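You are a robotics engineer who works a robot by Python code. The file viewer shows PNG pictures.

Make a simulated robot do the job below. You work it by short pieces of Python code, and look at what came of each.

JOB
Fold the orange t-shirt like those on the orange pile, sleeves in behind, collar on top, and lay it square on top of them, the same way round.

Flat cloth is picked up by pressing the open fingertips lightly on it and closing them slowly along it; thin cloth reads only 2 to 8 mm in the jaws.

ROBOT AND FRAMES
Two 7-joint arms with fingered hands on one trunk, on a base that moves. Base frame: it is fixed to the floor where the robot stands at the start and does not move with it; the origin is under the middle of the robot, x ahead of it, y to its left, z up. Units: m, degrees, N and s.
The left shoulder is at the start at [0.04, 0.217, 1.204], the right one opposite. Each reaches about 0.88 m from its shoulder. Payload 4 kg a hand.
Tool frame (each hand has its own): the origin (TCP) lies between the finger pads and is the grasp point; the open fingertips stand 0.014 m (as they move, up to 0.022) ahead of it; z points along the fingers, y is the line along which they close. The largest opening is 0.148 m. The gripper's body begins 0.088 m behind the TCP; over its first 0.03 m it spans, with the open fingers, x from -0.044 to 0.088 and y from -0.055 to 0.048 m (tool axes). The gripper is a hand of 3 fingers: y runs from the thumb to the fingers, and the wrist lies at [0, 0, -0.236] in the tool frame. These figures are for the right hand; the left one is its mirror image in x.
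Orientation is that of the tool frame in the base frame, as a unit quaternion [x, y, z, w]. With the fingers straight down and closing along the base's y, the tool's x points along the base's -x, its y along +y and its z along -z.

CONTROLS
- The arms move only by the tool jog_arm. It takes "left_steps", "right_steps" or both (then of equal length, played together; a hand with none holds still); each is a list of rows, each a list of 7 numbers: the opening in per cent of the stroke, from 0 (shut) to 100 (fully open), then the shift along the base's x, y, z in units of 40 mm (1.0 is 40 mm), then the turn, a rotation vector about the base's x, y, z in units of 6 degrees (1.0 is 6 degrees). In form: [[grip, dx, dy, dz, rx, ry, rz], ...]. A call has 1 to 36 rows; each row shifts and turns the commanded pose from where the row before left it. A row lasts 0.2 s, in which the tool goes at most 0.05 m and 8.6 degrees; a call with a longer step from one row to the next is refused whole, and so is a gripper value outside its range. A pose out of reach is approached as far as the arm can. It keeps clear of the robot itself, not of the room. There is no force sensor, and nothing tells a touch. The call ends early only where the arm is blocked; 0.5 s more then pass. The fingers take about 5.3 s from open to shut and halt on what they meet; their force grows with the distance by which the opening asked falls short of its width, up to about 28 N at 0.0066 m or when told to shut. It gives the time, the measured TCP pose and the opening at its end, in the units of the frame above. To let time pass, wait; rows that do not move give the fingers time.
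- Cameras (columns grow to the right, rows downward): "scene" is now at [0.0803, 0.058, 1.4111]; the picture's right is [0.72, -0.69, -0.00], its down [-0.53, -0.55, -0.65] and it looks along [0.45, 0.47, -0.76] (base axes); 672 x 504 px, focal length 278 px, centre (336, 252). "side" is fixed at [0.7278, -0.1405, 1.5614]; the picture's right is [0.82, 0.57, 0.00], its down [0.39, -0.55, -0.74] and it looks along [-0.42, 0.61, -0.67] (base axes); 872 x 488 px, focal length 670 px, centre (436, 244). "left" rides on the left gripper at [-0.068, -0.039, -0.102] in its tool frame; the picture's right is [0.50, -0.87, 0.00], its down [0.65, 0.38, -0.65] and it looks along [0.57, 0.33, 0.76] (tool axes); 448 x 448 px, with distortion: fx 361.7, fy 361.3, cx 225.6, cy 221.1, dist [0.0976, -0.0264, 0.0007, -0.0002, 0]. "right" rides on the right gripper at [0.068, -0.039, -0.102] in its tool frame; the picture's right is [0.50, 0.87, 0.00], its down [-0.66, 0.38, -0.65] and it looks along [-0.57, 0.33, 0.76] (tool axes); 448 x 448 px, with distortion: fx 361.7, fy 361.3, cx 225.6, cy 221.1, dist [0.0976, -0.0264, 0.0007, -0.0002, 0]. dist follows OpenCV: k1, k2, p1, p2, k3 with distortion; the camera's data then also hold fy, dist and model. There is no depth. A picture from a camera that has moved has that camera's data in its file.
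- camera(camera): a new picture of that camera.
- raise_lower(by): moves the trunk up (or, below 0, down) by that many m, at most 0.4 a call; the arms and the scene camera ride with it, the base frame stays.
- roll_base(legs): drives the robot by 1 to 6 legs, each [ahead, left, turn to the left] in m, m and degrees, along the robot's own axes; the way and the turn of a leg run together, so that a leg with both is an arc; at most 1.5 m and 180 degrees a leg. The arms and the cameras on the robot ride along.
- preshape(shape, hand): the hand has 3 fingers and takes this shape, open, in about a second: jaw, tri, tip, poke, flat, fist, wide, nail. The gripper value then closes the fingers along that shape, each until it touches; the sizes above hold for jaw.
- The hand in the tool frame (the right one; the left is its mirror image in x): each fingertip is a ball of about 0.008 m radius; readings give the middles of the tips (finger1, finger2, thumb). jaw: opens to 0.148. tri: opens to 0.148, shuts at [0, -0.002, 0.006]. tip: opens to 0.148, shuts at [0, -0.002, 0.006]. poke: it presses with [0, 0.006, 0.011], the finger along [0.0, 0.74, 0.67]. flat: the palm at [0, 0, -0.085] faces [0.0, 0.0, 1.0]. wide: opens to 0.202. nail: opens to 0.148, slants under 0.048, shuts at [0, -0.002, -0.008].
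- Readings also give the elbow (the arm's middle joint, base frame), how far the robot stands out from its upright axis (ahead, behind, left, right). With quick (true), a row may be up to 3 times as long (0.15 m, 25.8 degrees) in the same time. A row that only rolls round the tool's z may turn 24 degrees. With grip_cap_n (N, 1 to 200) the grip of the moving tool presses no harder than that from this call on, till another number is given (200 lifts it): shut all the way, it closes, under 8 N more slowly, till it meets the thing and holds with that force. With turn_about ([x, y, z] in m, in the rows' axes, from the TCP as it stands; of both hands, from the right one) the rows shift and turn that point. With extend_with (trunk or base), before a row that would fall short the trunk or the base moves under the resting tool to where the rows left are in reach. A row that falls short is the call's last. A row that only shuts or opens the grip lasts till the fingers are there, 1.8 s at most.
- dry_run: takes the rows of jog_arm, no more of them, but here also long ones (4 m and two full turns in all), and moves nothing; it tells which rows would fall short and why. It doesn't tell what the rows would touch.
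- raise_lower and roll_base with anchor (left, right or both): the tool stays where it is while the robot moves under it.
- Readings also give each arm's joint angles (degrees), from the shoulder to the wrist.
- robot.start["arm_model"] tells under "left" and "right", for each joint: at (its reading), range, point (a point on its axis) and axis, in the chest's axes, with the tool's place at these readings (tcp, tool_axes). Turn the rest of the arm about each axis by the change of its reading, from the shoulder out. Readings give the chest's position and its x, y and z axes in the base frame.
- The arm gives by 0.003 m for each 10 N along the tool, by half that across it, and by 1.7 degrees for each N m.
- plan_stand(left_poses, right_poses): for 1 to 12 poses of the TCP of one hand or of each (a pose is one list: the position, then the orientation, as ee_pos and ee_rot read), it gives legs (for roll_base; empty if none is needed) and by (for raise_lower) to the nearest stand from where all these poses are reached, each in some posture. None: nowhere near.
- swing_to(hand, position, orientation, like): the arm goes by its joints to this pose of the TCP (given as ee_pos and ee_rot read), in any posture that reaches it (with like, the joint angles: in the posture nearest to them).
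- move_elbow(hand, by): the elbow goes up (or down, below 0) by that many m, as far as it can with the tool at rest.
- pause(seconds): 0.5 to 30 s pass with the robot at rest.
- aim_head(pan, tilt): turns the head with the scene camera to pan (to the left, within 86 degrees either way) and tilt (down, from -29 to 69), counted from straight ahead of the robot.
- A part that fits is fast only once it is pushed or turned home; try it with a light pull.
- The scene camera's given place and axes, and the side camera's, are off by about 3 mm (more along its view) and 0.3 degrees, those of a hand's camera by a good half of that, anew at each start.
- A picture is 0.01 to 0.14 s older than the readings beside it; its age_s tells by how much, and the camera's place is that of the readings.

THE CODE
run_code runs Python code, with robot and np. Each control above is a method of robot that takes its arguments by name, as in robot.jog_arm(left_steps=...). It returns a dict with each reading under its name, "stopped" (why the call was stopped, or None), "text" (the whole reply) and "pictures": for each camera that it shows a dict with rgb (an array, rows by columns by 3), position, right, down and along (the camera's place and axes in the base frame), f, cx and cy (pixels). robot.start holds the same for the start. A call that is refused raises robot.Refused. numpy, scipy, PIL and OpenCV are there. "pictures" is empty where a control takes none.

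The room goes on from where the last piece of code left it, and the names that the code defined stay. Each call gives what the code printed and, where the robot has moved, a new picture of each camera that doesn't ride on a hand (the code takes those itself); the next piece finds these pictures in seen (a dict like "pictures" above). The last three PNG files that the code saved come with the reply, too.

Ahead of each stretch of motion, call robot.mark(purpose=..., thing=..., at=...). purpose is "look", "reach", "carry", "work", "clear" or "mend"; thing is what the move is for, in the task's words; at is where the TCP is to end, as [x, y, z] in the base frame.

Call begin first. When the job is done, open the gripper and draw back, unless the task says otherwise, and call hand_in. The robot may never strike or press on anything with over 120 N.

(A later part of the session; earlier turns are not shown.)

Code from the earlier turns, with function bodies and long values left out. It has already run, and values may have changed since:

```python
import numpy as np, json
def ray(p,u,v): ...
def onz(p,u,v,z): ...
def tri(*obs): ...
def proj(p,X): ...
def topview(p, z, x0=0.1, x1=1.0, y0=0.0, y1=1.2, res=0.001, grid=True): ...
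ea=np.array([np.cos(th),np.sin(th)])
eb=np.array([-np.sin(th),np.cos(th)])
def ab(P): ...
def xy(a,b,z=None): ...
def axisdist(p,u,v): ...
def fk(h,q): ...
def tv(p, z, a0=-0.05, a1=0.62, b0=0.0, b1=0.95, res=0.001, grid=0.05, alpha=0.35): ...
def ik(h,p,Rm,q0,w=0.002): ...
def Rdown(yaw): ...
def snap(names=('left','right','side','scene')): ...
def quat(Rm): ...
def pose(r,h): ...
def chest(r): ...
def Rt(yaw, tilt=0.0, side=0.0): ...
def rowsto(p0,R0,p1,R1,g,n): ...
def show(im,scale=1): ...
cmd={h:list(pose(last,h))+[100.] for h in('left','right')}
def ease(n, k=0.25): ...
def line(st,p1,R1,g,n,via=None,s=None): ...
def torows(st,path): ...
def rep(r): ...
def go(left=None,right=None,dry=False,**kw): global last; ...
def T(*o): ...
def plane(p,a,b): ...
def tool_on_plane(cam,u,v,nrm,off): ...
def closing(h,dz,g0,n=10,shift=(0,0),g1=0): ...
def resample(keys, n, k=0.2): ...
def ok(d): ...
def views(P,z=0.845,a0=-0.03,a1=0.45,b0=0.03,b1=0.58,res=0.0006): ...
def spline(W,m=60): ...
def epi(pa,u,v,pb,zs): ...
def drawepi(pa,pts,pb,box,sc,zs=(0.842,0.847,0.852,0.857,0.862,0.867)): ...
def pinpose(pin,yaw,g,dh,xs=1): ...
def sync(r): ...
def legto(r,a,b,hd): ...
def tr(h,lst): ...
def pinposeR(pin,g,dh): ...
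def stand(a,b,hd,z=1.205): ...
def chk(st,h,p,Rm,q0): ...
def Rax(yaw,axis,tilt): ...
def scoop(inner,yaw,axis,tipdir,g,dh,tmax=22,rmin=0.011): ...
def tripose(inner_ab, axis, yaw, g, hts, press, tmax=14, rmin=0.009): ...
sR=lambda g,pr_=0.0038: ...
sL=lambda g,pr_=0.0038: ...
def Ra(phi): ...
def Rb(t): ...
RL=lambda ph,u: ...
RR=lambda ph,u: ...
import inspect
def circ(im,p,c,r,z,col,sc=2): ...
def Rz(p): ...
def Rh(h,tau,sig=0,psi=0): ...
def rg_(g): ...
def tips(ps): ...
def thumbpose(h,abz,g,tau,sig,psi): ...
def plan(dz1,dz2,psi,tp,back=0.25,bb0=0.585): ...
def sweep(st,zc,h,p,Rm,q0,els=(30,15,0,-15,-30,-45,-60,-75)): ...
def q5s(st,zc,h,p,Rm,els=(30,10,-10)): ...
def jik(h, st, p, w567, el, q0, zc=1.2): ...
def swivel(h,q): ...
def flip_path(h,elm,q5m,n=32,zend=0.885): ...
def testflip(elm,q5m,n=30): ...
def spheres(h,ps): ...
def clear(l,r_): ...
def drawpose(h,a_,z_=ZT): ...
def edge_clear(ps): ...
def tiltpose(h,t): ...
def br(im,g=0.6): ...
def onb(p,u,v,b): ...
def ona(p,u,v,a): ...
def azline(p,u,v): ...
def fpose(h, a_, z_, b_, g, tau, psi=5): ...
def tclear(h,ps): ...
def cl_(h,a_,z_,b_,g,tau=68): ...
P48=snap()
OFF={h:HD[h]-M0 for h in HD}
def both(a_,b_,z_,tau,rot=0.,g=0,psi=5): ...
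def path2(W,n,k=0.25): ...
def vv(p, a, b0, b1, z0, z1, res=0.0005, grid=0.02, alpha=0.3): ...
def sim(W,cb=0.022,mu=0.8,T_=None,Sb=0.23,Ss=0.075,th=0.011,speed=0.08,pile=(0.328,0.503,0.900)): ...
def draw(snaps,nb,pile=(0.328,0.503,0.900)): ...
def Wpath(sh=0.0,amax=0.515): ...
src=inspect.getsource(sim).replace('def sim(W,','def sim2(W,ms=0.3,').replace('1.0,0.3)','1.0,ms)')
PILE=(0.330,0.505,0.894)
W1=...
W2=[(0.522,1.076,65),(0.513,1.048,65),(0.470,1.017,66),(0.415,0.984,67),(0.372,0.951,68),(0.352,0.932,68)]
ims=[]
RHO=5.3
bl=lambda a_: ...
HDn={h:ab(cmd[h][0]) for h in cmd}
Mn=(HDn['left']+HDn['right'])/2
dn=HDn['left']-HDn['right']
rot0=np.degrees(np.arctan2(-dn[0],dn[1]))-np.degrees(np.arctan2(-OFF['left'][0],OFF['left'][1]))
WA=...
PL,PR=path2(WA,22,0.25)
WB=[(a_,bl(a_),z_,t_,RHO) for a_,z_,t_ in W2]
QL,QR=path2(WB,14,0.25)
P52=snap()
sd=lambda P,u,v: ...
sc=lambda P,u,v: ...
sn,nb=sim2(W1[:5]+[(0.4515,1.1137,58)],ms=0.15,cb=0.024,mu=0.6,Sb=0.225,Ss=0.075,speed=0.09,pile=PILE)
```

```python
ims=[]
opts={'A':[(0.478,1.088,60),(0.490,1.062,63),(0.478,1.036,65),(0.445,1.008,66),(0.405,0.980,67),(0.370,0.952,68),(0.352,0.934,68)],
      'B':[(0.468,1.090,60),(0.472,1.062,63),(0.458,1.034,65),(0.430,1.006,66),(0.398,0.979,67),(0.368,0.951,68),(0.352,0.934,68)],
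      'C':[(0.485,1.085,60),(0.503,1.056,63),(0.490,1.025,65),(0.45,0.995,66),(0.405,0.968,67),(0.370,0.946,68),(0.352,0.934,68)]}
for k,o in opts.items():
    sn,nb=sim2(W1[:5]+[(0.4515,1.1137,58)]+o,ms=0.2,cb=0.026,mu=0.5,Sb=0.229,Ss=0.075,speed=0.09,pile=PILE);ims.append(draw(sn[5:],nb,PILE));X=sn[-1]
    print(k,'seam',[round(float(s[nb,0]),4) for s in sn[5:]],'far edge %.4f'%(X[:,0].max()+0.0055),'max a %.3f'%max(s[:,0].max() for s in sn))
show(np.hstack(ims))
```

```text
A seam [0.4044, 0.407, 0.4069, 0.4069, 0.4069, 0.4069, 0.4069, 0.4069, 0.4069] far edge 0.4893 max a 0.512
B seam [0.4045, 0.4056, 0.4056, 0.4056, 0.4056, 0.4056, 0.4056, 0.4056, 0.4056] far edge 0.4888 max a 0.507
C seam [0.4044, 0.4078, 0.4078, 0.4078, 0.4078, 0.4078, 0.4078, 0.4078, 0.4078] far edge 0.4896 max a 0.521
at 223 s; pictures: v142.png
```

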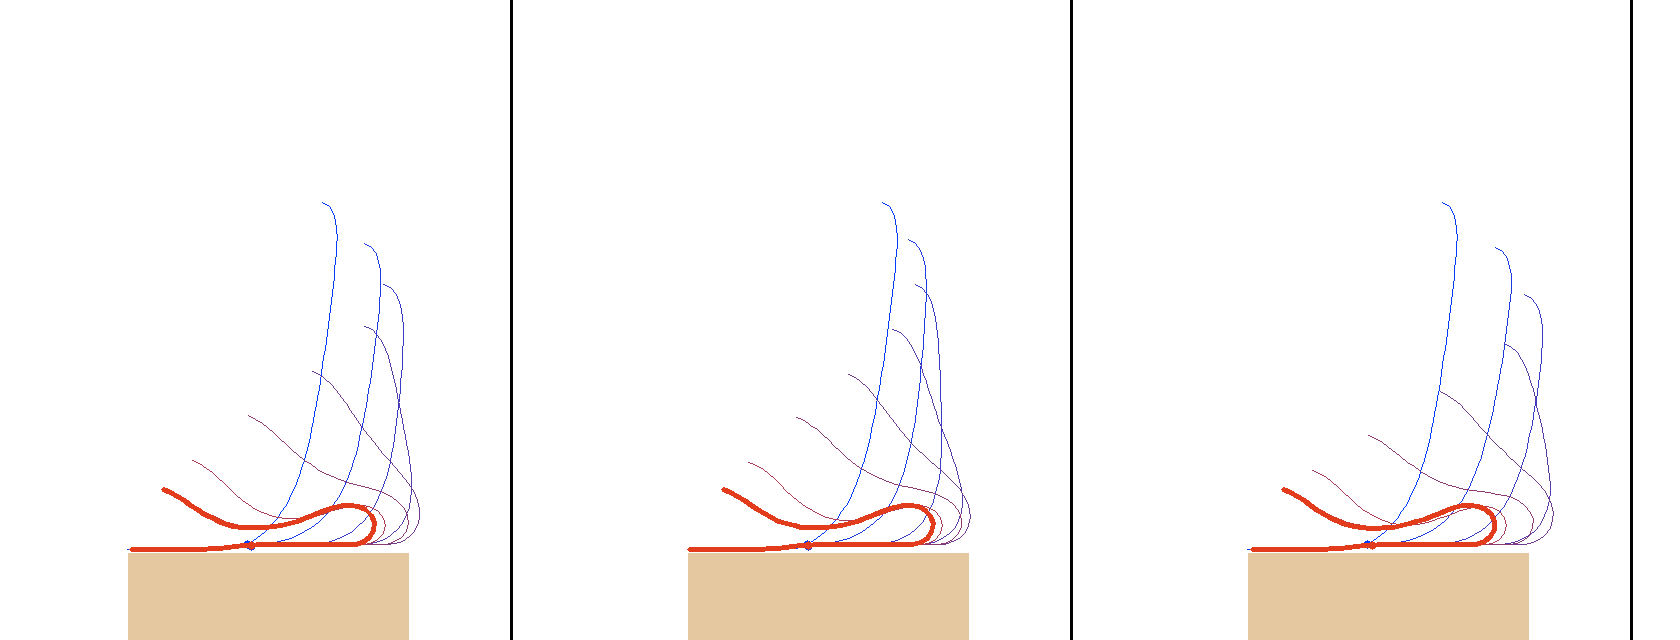

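```python
HDn={h:ab(cmd[h][0]) for h in cmd};Mn=(HDn['left']+HDn['right'])/2
z=cmd['right'][1][:,2];tau0=np.degrees(np.arccos(-z[2]));print(Mn,tau0)
WB=[(Mn[0],Mn[1],Mn[2],tau0,RHO)]+[(a_,bl(a_),z_,t_,RHO) for a_,z_,t_ in ((0.480,1.090,60),(0.494,1.063,63),(0.481,1.035,65),(0.447,1.006,66),(0.406,0.977,67),(0.372,0.948,68),(0.354,0.927,68))]
QL,QR=path2(WB,24,0.25)
d=go(QL,QR,dry=True)
if ok(d):
    robot.mark(purpose='carry',thing='folded orange t-shirt',at=QR[-1][0].tolist())
    r=go(QL,QR)
    P53=snap();show(br(np.hstack([P53['left']['rgb'],P53['right']['rgb']]),0.7),2)
    show(br(P53['side']['rgb'][70:290,620:872],0.75),6);show(br(P53['scene']['rgb'][90:230,240:430],0.65),7)
```

```text
[0.4518 0.7087 1.1137] 57.89985807163381
left_steps 24 max step 0.014338910846170536 1.3895357366645398
right_steps 24 max step 0.014338910846170502 1.3895357366645416
every row is in reach
left fingertips at the last pose, as now bent (base frame): [[0.548, 0.921, 0.921], [0.553, 0.904, 0.921], [0.559, 0.915, 0.939]]
right fingertips at the last pose, as now bent (base frame): [[0.595, 0.782, 0.921], [0.588, 0.796, 0.921], [0.6, 0.793, 0.94]]
t 228.7 stopped None robot [-0.2792  0.5812] 20.4 chest z 1.2035
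left ab [0.3469 0.7653 0.9276] err [-0.3789 -0.9819  0.6   ] rot err 0.3 w 0.0188 q [61.9, 31.9, -86.6, 106.4, 18.0, -79.1, -72.4] elb [-0.0101  1.0066  1.052 ]
   tips [[-0.008, 0.0056, 0.0027], [0.0088, 0.006, 0.0035], [0.0006, -0.0149, 0.004]] z [0.9214, 0.9207, 0.9399]
right ab [0.3595 0.6353 0.9274] err [-1.1884 -0.5255  0.4   ] rot err 0.4 w 0.0152 q [65.1, 20.3, -91.6, 102.0, 25.2, -95.5, -60.3] elb [0.1183 0.319  1.055 ]
   tips [[0.0084, 0.006, 0.0038], [-0.0079, 0.0066, 0.0028], [0.0, -0.0147, 0.0056]] z [0.9205, 0.9202, 0.9389]
at 229 s; pictures: scene, side, v143.png, v144.png, v145.png
```

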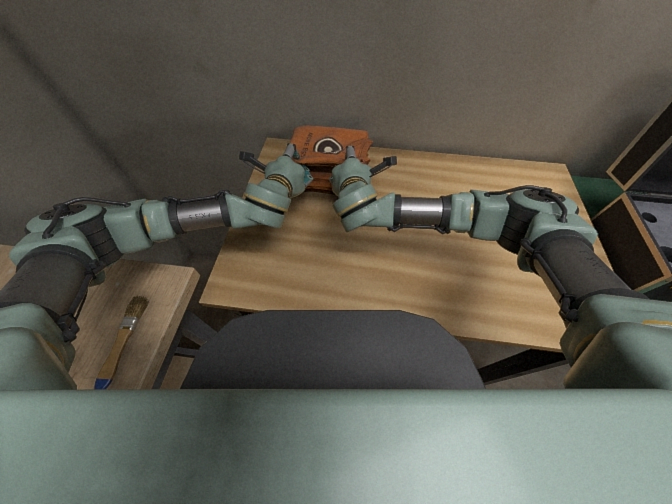

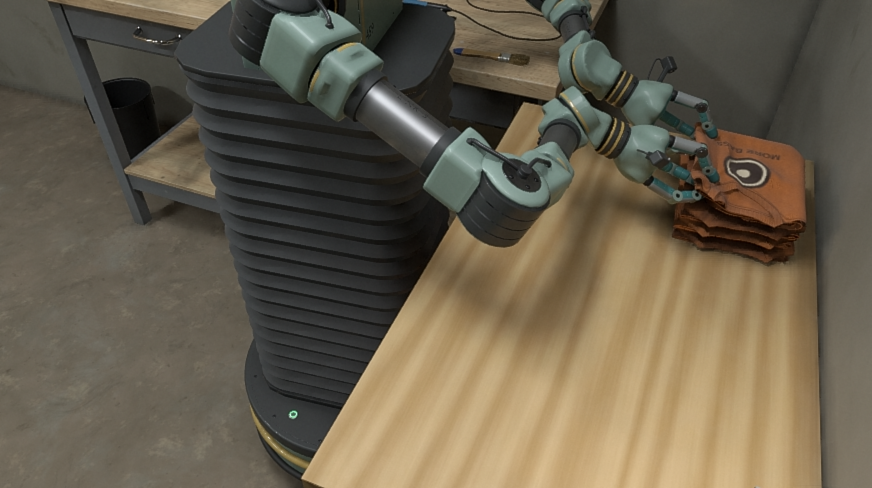

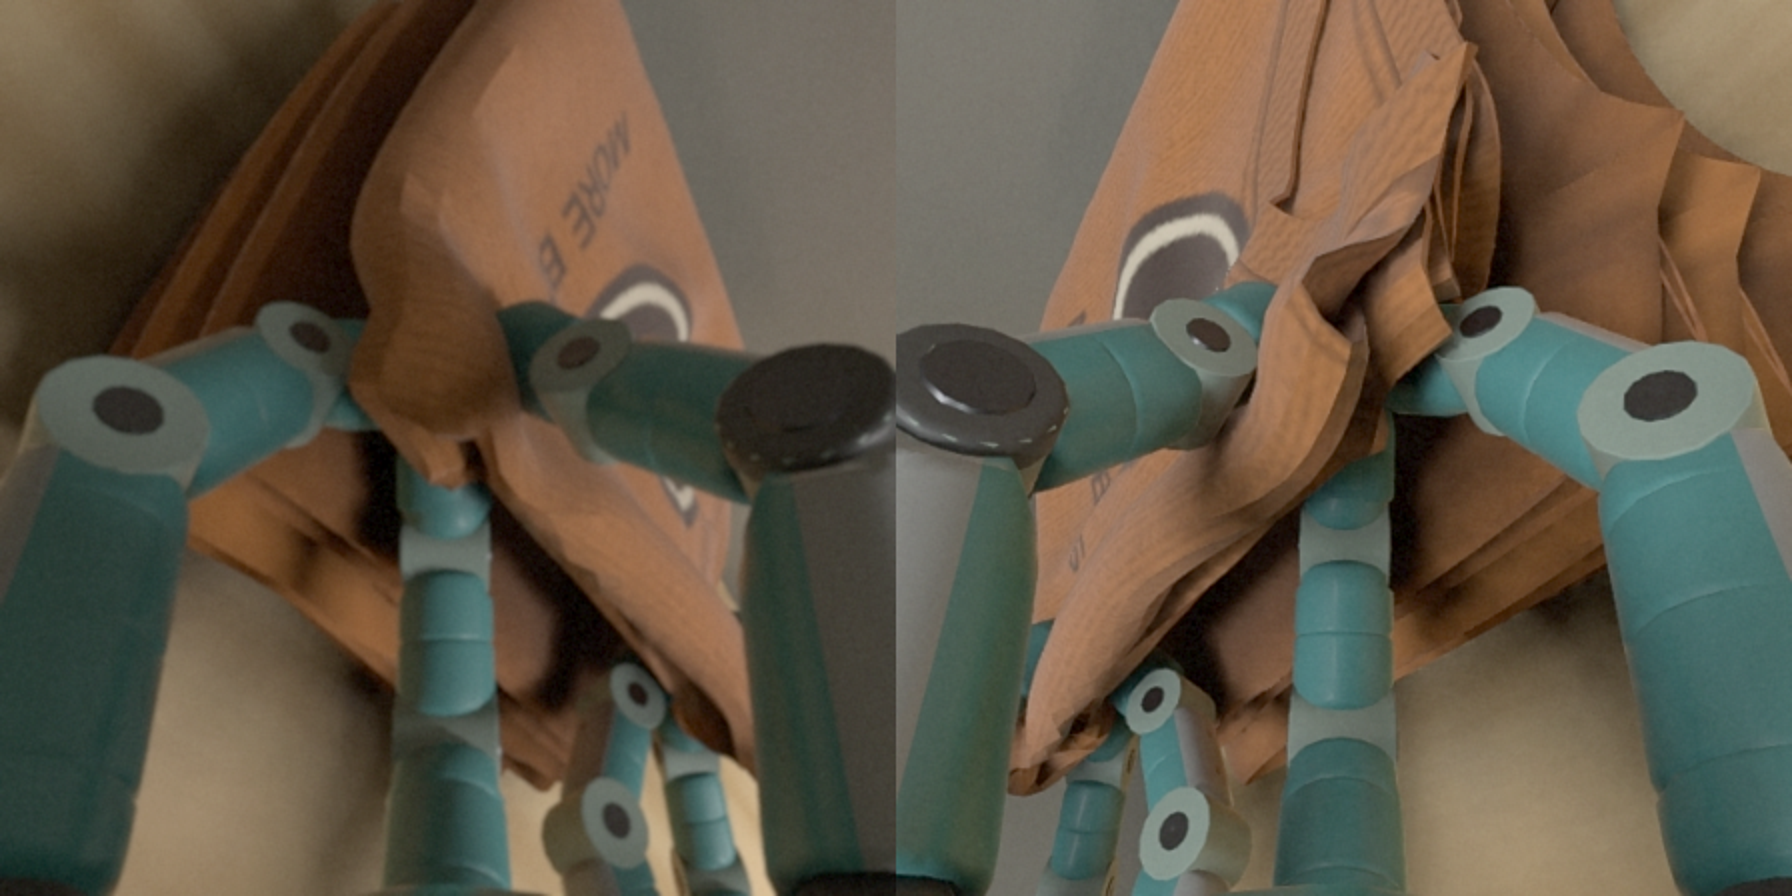

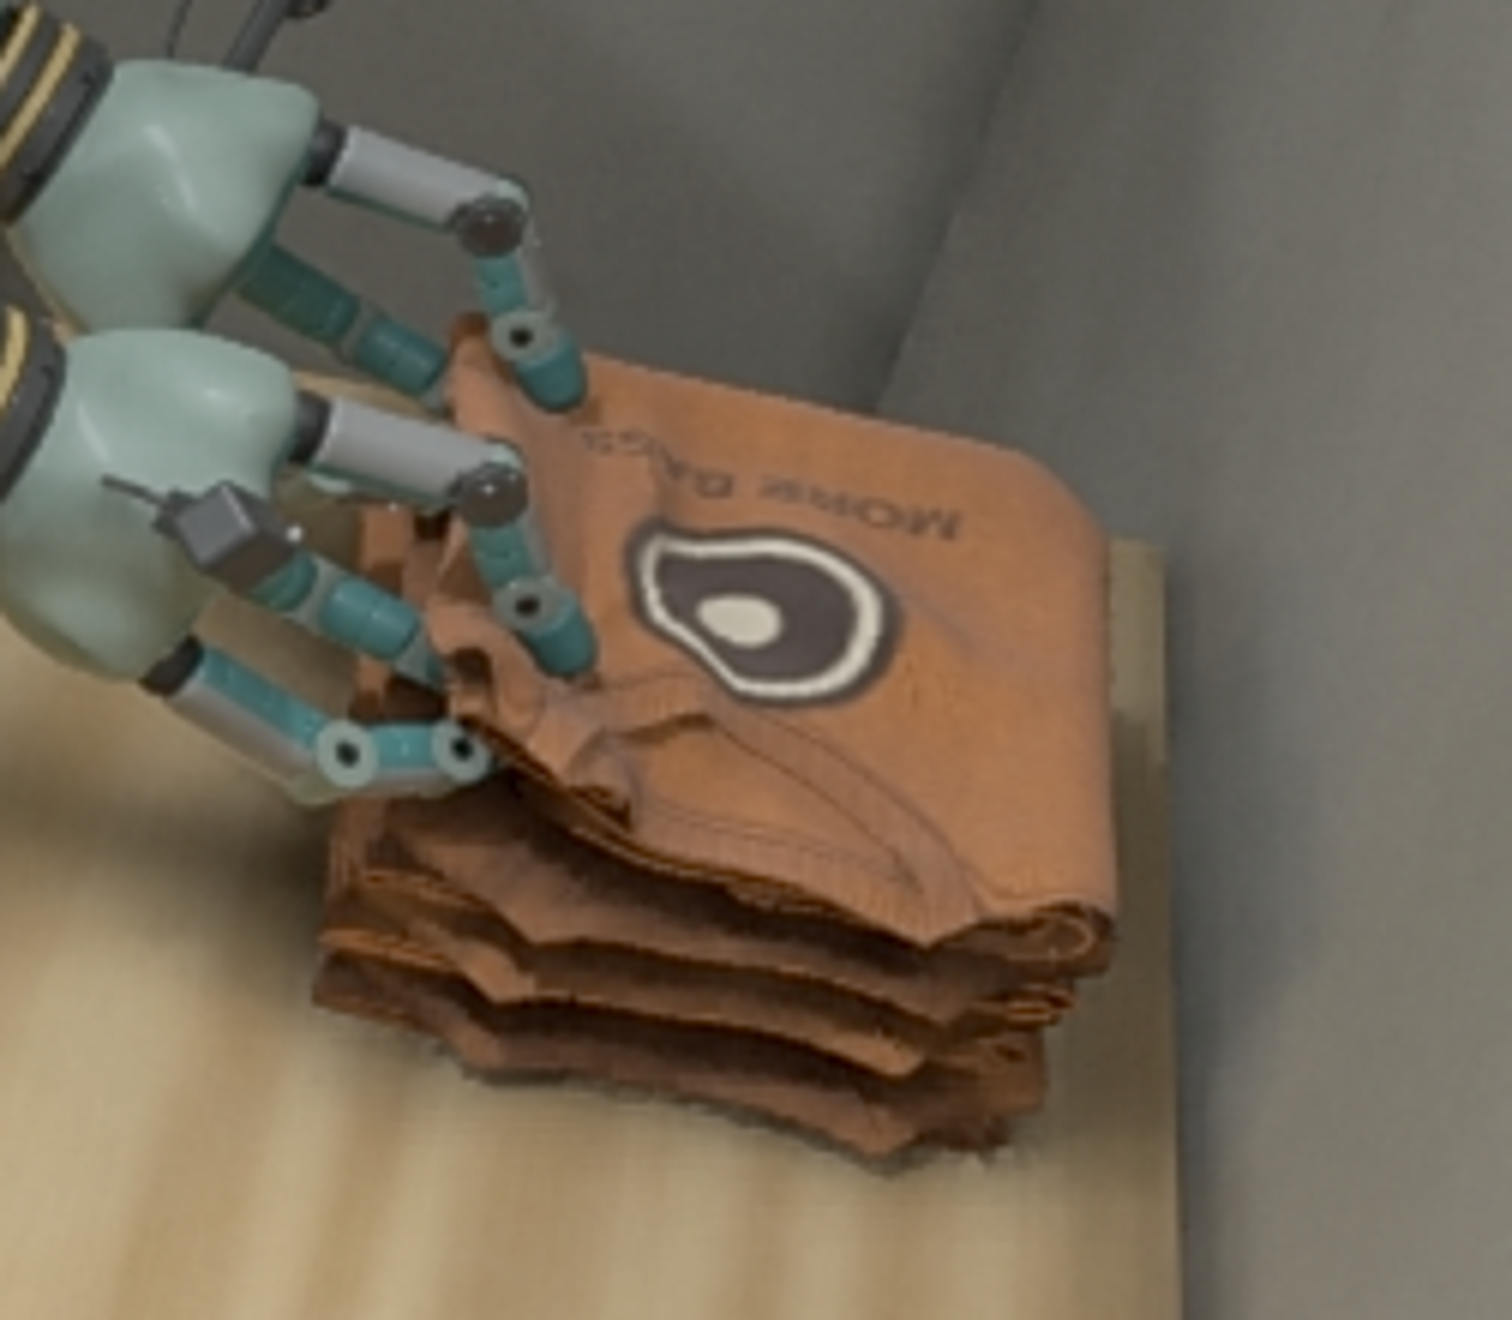

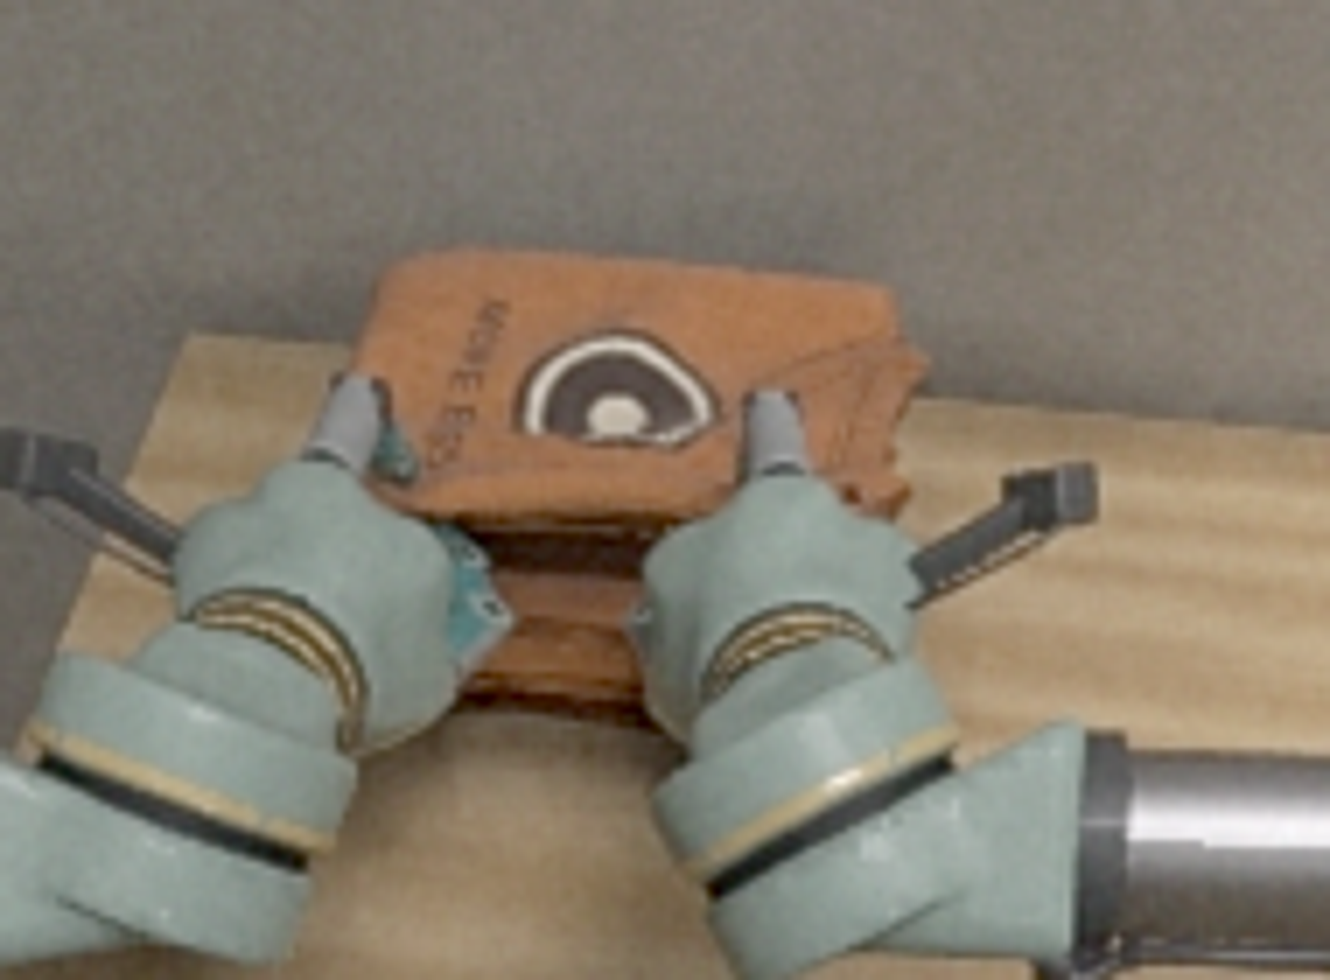

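```python
sd=lambda P,u,v:(P['side'],620+u/6,70+v/6);sc=lambda P,u,v:(P['scene'],240+u/7,90+v/7)
print('far neck',T(sd(P53,930,945),sc(P53,932,367)))
print('far shoulder top',T(sd(P53,1085,905),sc(P53,890,288)))
print('logo',T(sd(P53,740,620),sc(P53,618,415)))
print('M',T(sd(P53,955,520),sc(P53,497,305)))
print('near shoulder',T(sd(P53,445,665),(P53['right'],(1360-896)/2,345/2)))
print('near neck',T(sd(P53,563,783),(P53['right'],(1470-896)/2,45/2)))
for z in (0.905,0.912): print(z,'far edge',[ab(onz(*sd(P53,u,v),z)).round(4).tolist() for u,v in ((1116,915),(1112,740),(1108,550))])
print('fold end',[ab(onz(*sd(P53,u,v),0.92)).round(4).tolist() for u,v in ((600,355),(800,400),(1010,450))])
print('fold end L',[ab(onz(P53['left'],u/2,v/2,0.912)).round(4).tolist() for u,v in ((355,240),(385,130),(470,5))])
show(np.hstack([tv(P53['side'],0.918,0.28,0.56,0.53,0.85,res=0.0004,grid=0.02),tv(P48['side'],0.894,0.28,0.56,0.53,0.85,res=0.0004,grid=0.02)]))
```

```text
far neck (array([0.4694, 0.5836, 0.9133]), [0.0022, 0.0022])
far shoulder top (array([0.5021, 0.6032, 0.9223]), [0.0029, 0.0029])
logo (array([0.4155, 0.698 , 0.9198]), [0.0026, 0.0026])
M (array([0.4638, 0.753 , 0.9287]), [0.0012, 0.0012])
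near shoulder (array([0.3419, 0.6039, 0.9494]), [0.0027, 0.0027])
near neck (array([0.376 , 0.5818, 0.9375]), [0.0025, 0.0025])
0.905 far edge [[0.5127, 0.622, 0.905], [0.5112, 0.6986, 0.905], [0.5094, 0.7913, 0.905]]
0.912 far edge [[0.5104, 0.6122, 0.912], [0.5089, 0.6879, 0.912], [0.5071, 0.7796, 0.912]]
fold end [[0.3667, 0.8148, 0.92], [0.4221, 0.8122, 0.92], [0.4785, 0.8081, 0.92]]
fold end L [[0.367, 0.7904, 0.912], [0.3931, 0.7979, 0.912], [0.4489, 0.7988, 0.912]]
at 229 s; pictures: v146.png
```

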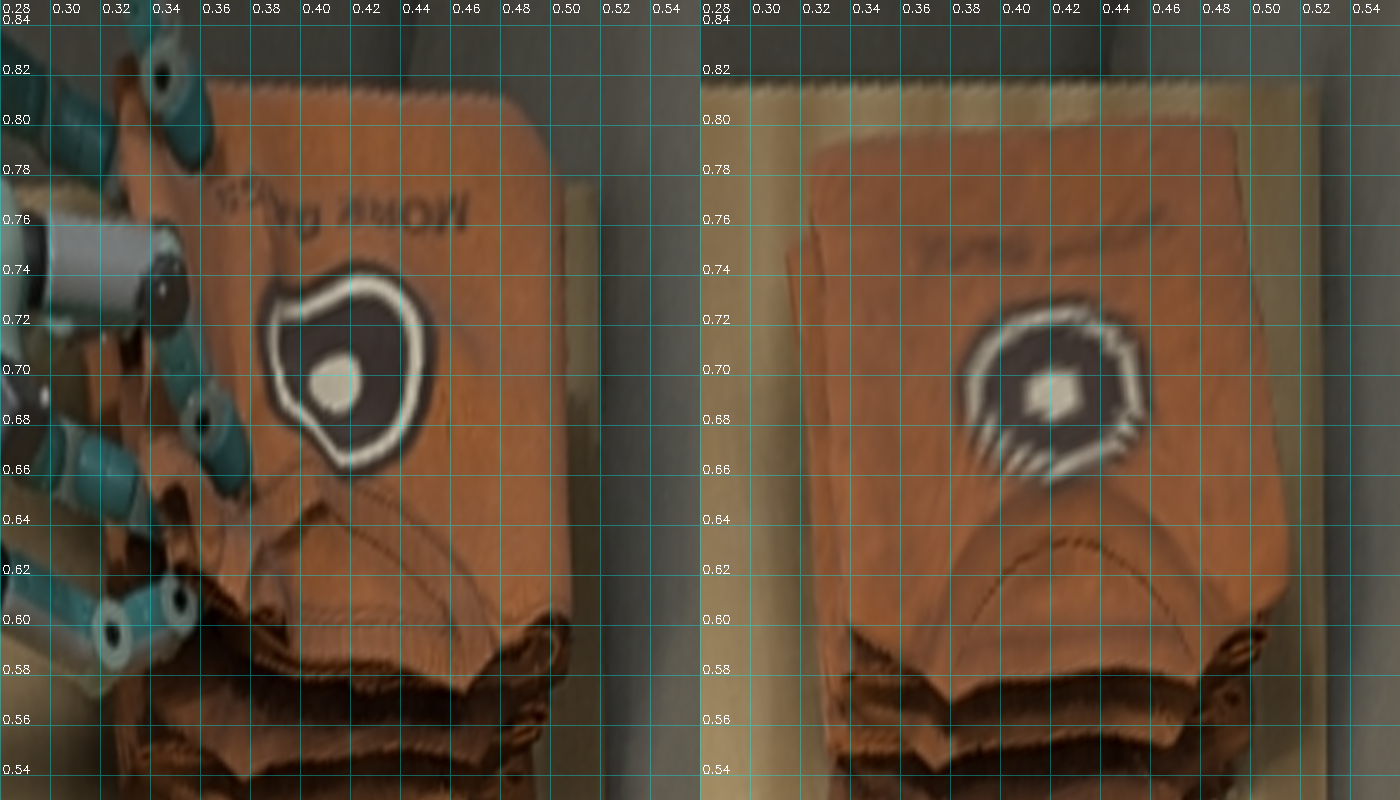

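```python
ud=np.r_[np.cos(np.radians(RHO))*ea+np.sin(np.radians(RHO))*eb,0];Zv=np.array([0,0,1.])
PP={};QQ={}
for h in ('left','right'):
    p0=cmd[h][0];bk={'left':0.0065,'right':0.004}[h];R1=Rz(RHO)@Rh(h,73,0,5);p1=p0-bk*ud-0.0085*Zv
    pth=line(cmd[h],p1,R1,0,4,s=np.array([0.2,0.55,0.85,1.0]))
    PP[h]=pth
    q=[[p1+dz*Zv,R1,27] for dz in (0.0005,0.002,0.004,0.006,0.0075)]
    q+=[[p1+dz*Zv-da*ud,R1,27] for da,dz in ((0.003,0.008),(0.009,0.008),(0.017,0.0075),(0.026,0.006),(0.036,0.005),(0.047,0.005),(0.060,0.008),(0.074,0.016),(0.085,0.028),(0.090,0.038))]
    QQ[h]=q;print(h,tips(q[4]).round(4).tolist(),tips(q[8]).round(4).tolist())
d=go(PP['left']+QQ['left'],PP['right']+QQ['right'],dry=True)
if ok(d):
    robot.mark(purpose='carry',thing='folded orange t-shirt',at=PP['right'][-1][0].tolist())
    r=go(PP['left'],PP['right'])
    P54=snap(('side','scene'));show(br(P54['side']['rgb'][70:290,620:872],0.75),5)
    robot.mark(purpose='clear',thing='folded orange t-shirt',at=QQ['right'][-1][0].tolist())
    r=go(QQ['left'],QQ['right'])
    P55=snap();show(br(np.hstack([P55['left']['rgb'],P55['right']['rgb']]),0.7),2)
    show(br(P55['side']['rgb'][70:290,620:872],0.75),6)
```

```text
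left [[0.3547, 0.7657, 0.951], [0.3426, 0.7414, 0.9109], [0.3423, 0.7899, 0.9109]] [[0.3289, 0.7633, 0.9495], [0.3167, 0.739, 0.9094], [0.3165, 0.7875, 0.9094]]
right [[0.3704, 0.638, 0.951], [0.3627, 0.6119, 0.9109], [0.354, 0.6596, 0.9109]] [[0.3445, 0.6356, 0.9495], [0.3368, 0.6095, 0.9094], [0.3281, 0.6572, 0.9094]]
left_steps 19 max step 0.016278820596099718 1.7500000000000064
right_steps 19 max step 0.016278820596099683 1.7500000000000058
every row is in reach
left fingertips at the last pose, as now bent (base frame): [[0.456, 0.891, 0.951], [0.461, 0.875, 0.95], [0.466, 0.885, 0.969]]
right fingertips at the last pose, as now bent (base frame): [[0.507, 0.754, 0.95], [0.499, 0.769, 0.951], [0.511, 0.765, 0.97]]
t 229.9 stopped None robot [-0.2792  0.5812] 20.4 chest z 1.2038
left ab [0.3395 0.7645 0.9198] err [-1.335  -1.1032  1.3   ] rot err 0.2 w 0.0176 q [58.1, 32.0, -87.1, 106.2, 8.0, -78.7, -68.7] elb [-0.0217  1.0051  1.034 ]
   tips [[-0.0071, 0.0051, 0.0015], [0.0086, 0.0048, 0.0028], [0.0009, -0.0144, 0.0049]] z [0.9145, 0.9144, 0.9321]
right ab [0.3552 0.6345 0.9194] err [-1.4773 -0.9574  0.9   ] rot err 0.3 w 0.0148 q [63.1, 20.2, -94.5, 101.2, 16.6, -95.5, -56.0] elb [0.112  0.3184 1.043 ]
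   tips [[0.0082, 0.0067, 0.0031], [-0.0083, 0.0051, 0.003], [0.0, -0.0147, 0.0056]] z [0.9121, 0.9136, 0.9319]
t 234.1 stopped None robot [-0.2792  0.5812] 20.4 chest z 1.2034
left ab [0.2498 0.7568 0.9562] err [-1.3708 -0.5189 -0.3   ] rot err 0.2 w 0.0392 q [52.7, 36.1, -83.4, 127.9, 14.8, -99.4, -67.5] elb [-0.0511  1.0249  1.017 ]
   tips [[-0.0241, 0.0135, 0.0057], [0.0237, 0.0138, 0.0063], [0.0001, -0.0279, 0.0065]] z [0.9417, 0.9411, 0.981]
right ab [0.2659 0.6266 0.9563] err [-1.2416 -0.5352 -0.2   ] rot err 0.3 w 0.0396 q [55.4, 21.0, -87.4, 121.5, 23.8, -119.7, -55.5] elb [0.0899 0.311  1.006 ]
   tips [[0.0235, 0.0138, 0.0063], [-0.0242, 0.0139, 0.0057], [0.0002, -0.0284, 0.0053]] z [0.9413, 0.9413, 0.9819]
at 234 s; pictures: scene, side, v147.png, v148.png, v149.png
```

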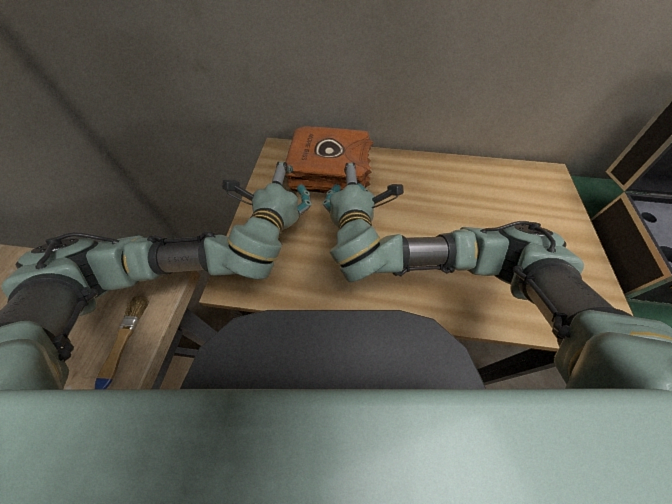

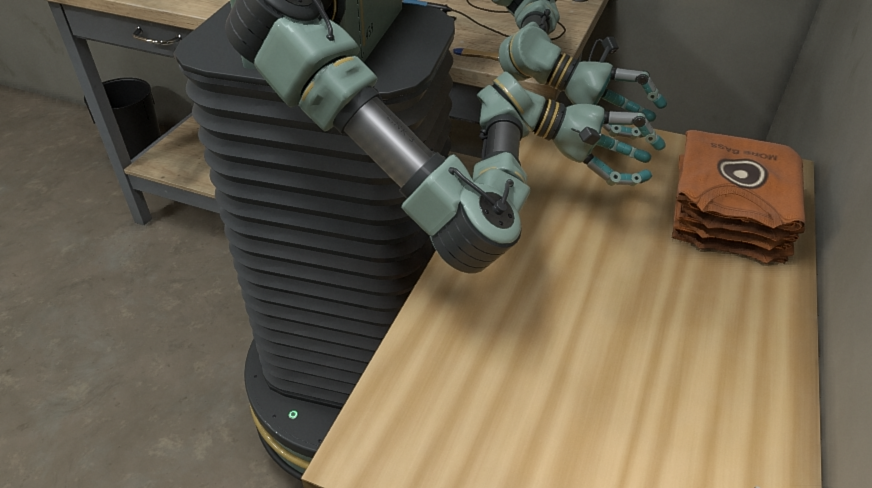

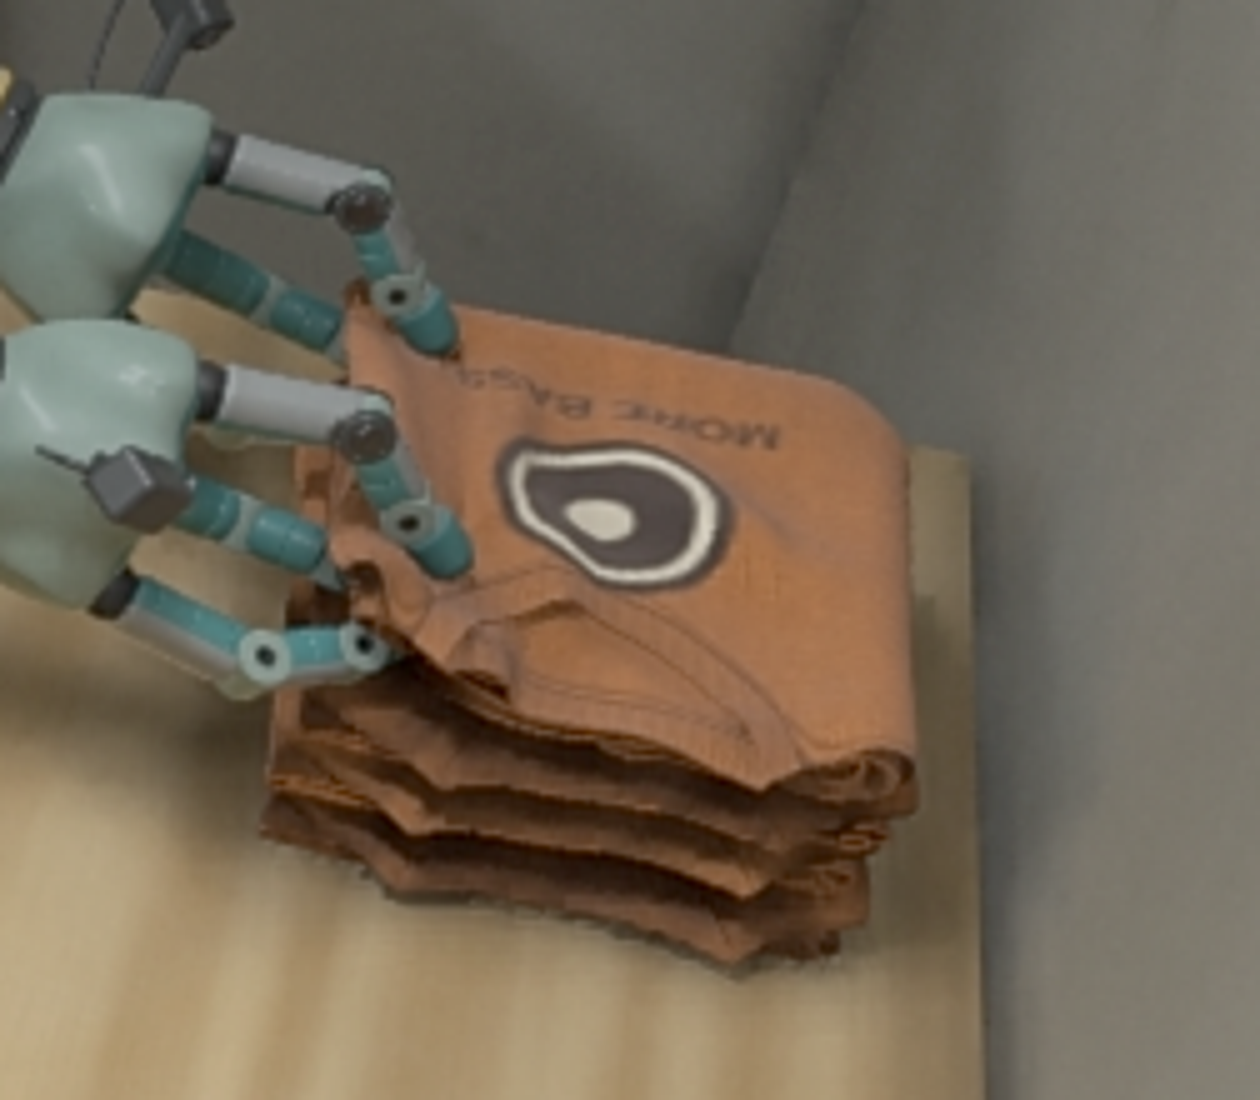

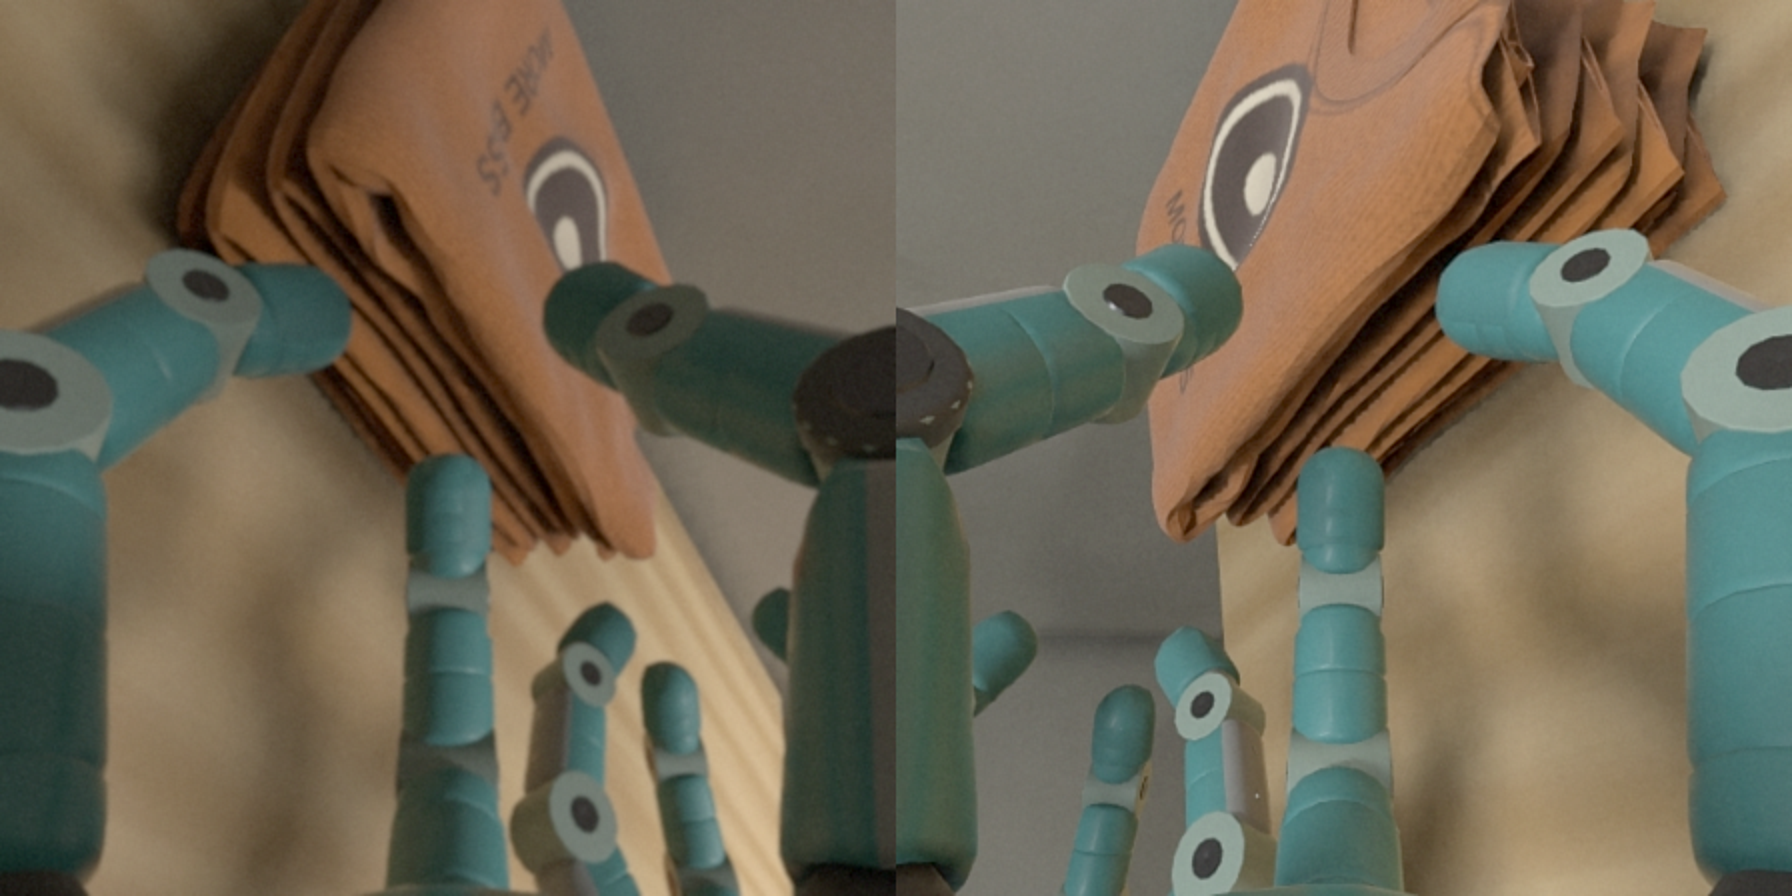

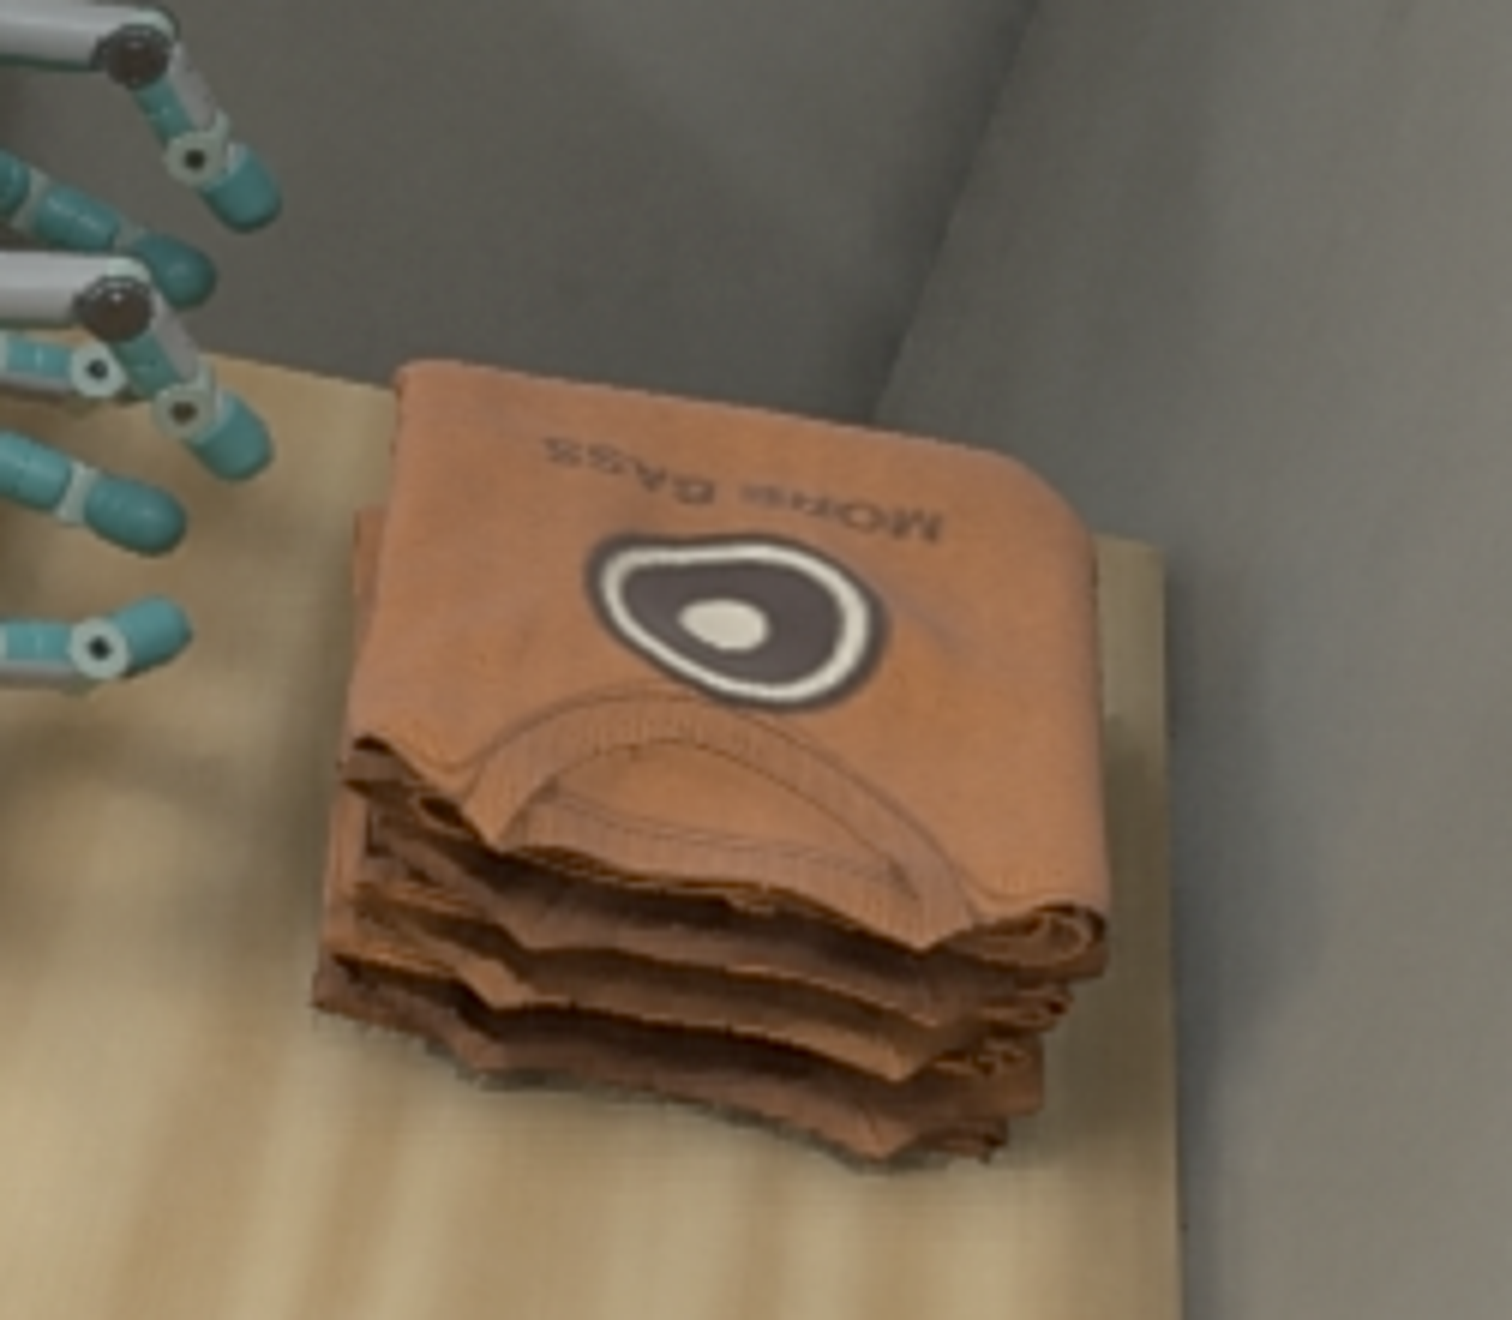

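```python
show(br(P55['scene']['rgb'][110:210,270:390],0.7),12)
show(np.hstack([tv(P55['side'],0.922,0.28,0.56,0.53,0.85,res=0.0004,grid=0.02),tv(P55['scene'],0.922,0.28,0.56,0.53,0.85,res=0.0004,grid=0.02)]))
show(np.hstack([tv(P55['left'],0.922,0.28,0.56,0.53,0.85,res=0.0004,grid=0.02),tv(P55['right'],0.922,0.28,0.56,0.53,0.85,res=0.0004,grid=0.02)]))
R_=lambda u,v:(P55['right'],(u-896)/2,v/2);L_=lambda u,v:(P55['left'],u/2,v/2)
print('logo',T(sd(P55,725,624),R_(1263,182)),T(L_(570,245),R_(1263,182)))
print('near shoulder',T(sd(P55,355,745),R_(1497,122)))
print('hem corner',T(sd(P55,345,778),R_(1537,150)))
print('near neck',T(sd(P55,497,848),R_(1510,2)))
print('near fold corner',T(sd(P55,398,372),L_(312,160)),T(R_(1180,540),L_(325,175)))
print('M',T(sd(P55,940,522),L_(548,38)),'S',T(sd(P55,548,452),L_(490,190)))
```

```text
logo (array([0.4098, 0.6871, 0.9242]), [0.0019, 0.0019]) (array([0.4133, 0.6908, 0.9226]), [0.0015, 0.0015])
near shoulder (array([0.3267, 0.5974, 0.9232]), [0.0022, 0.0022])
hem corner (array([0.3266, 0.5987, 0.9105]), [0.0014, 0.0014])
near neck (array([0.3672, 0.5878, 0.911 ]), [0.0041, 0.0041])
near fold corner (array([0.3128, 0.7877, 0.9159]), [0.0013, 0.0013]) (array([0.3124, 0.7836, 0.9194]), [0.0033, 0.0033])
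M (array([0.4595, 0.7487, 0.9291]), [0.0006, 0.0006]) S (array([0.3577, 0.7452, 0.928 ]), [0.001, 0.001])
at 234 s; pictures: v150.png, v151.png, v152.png
```

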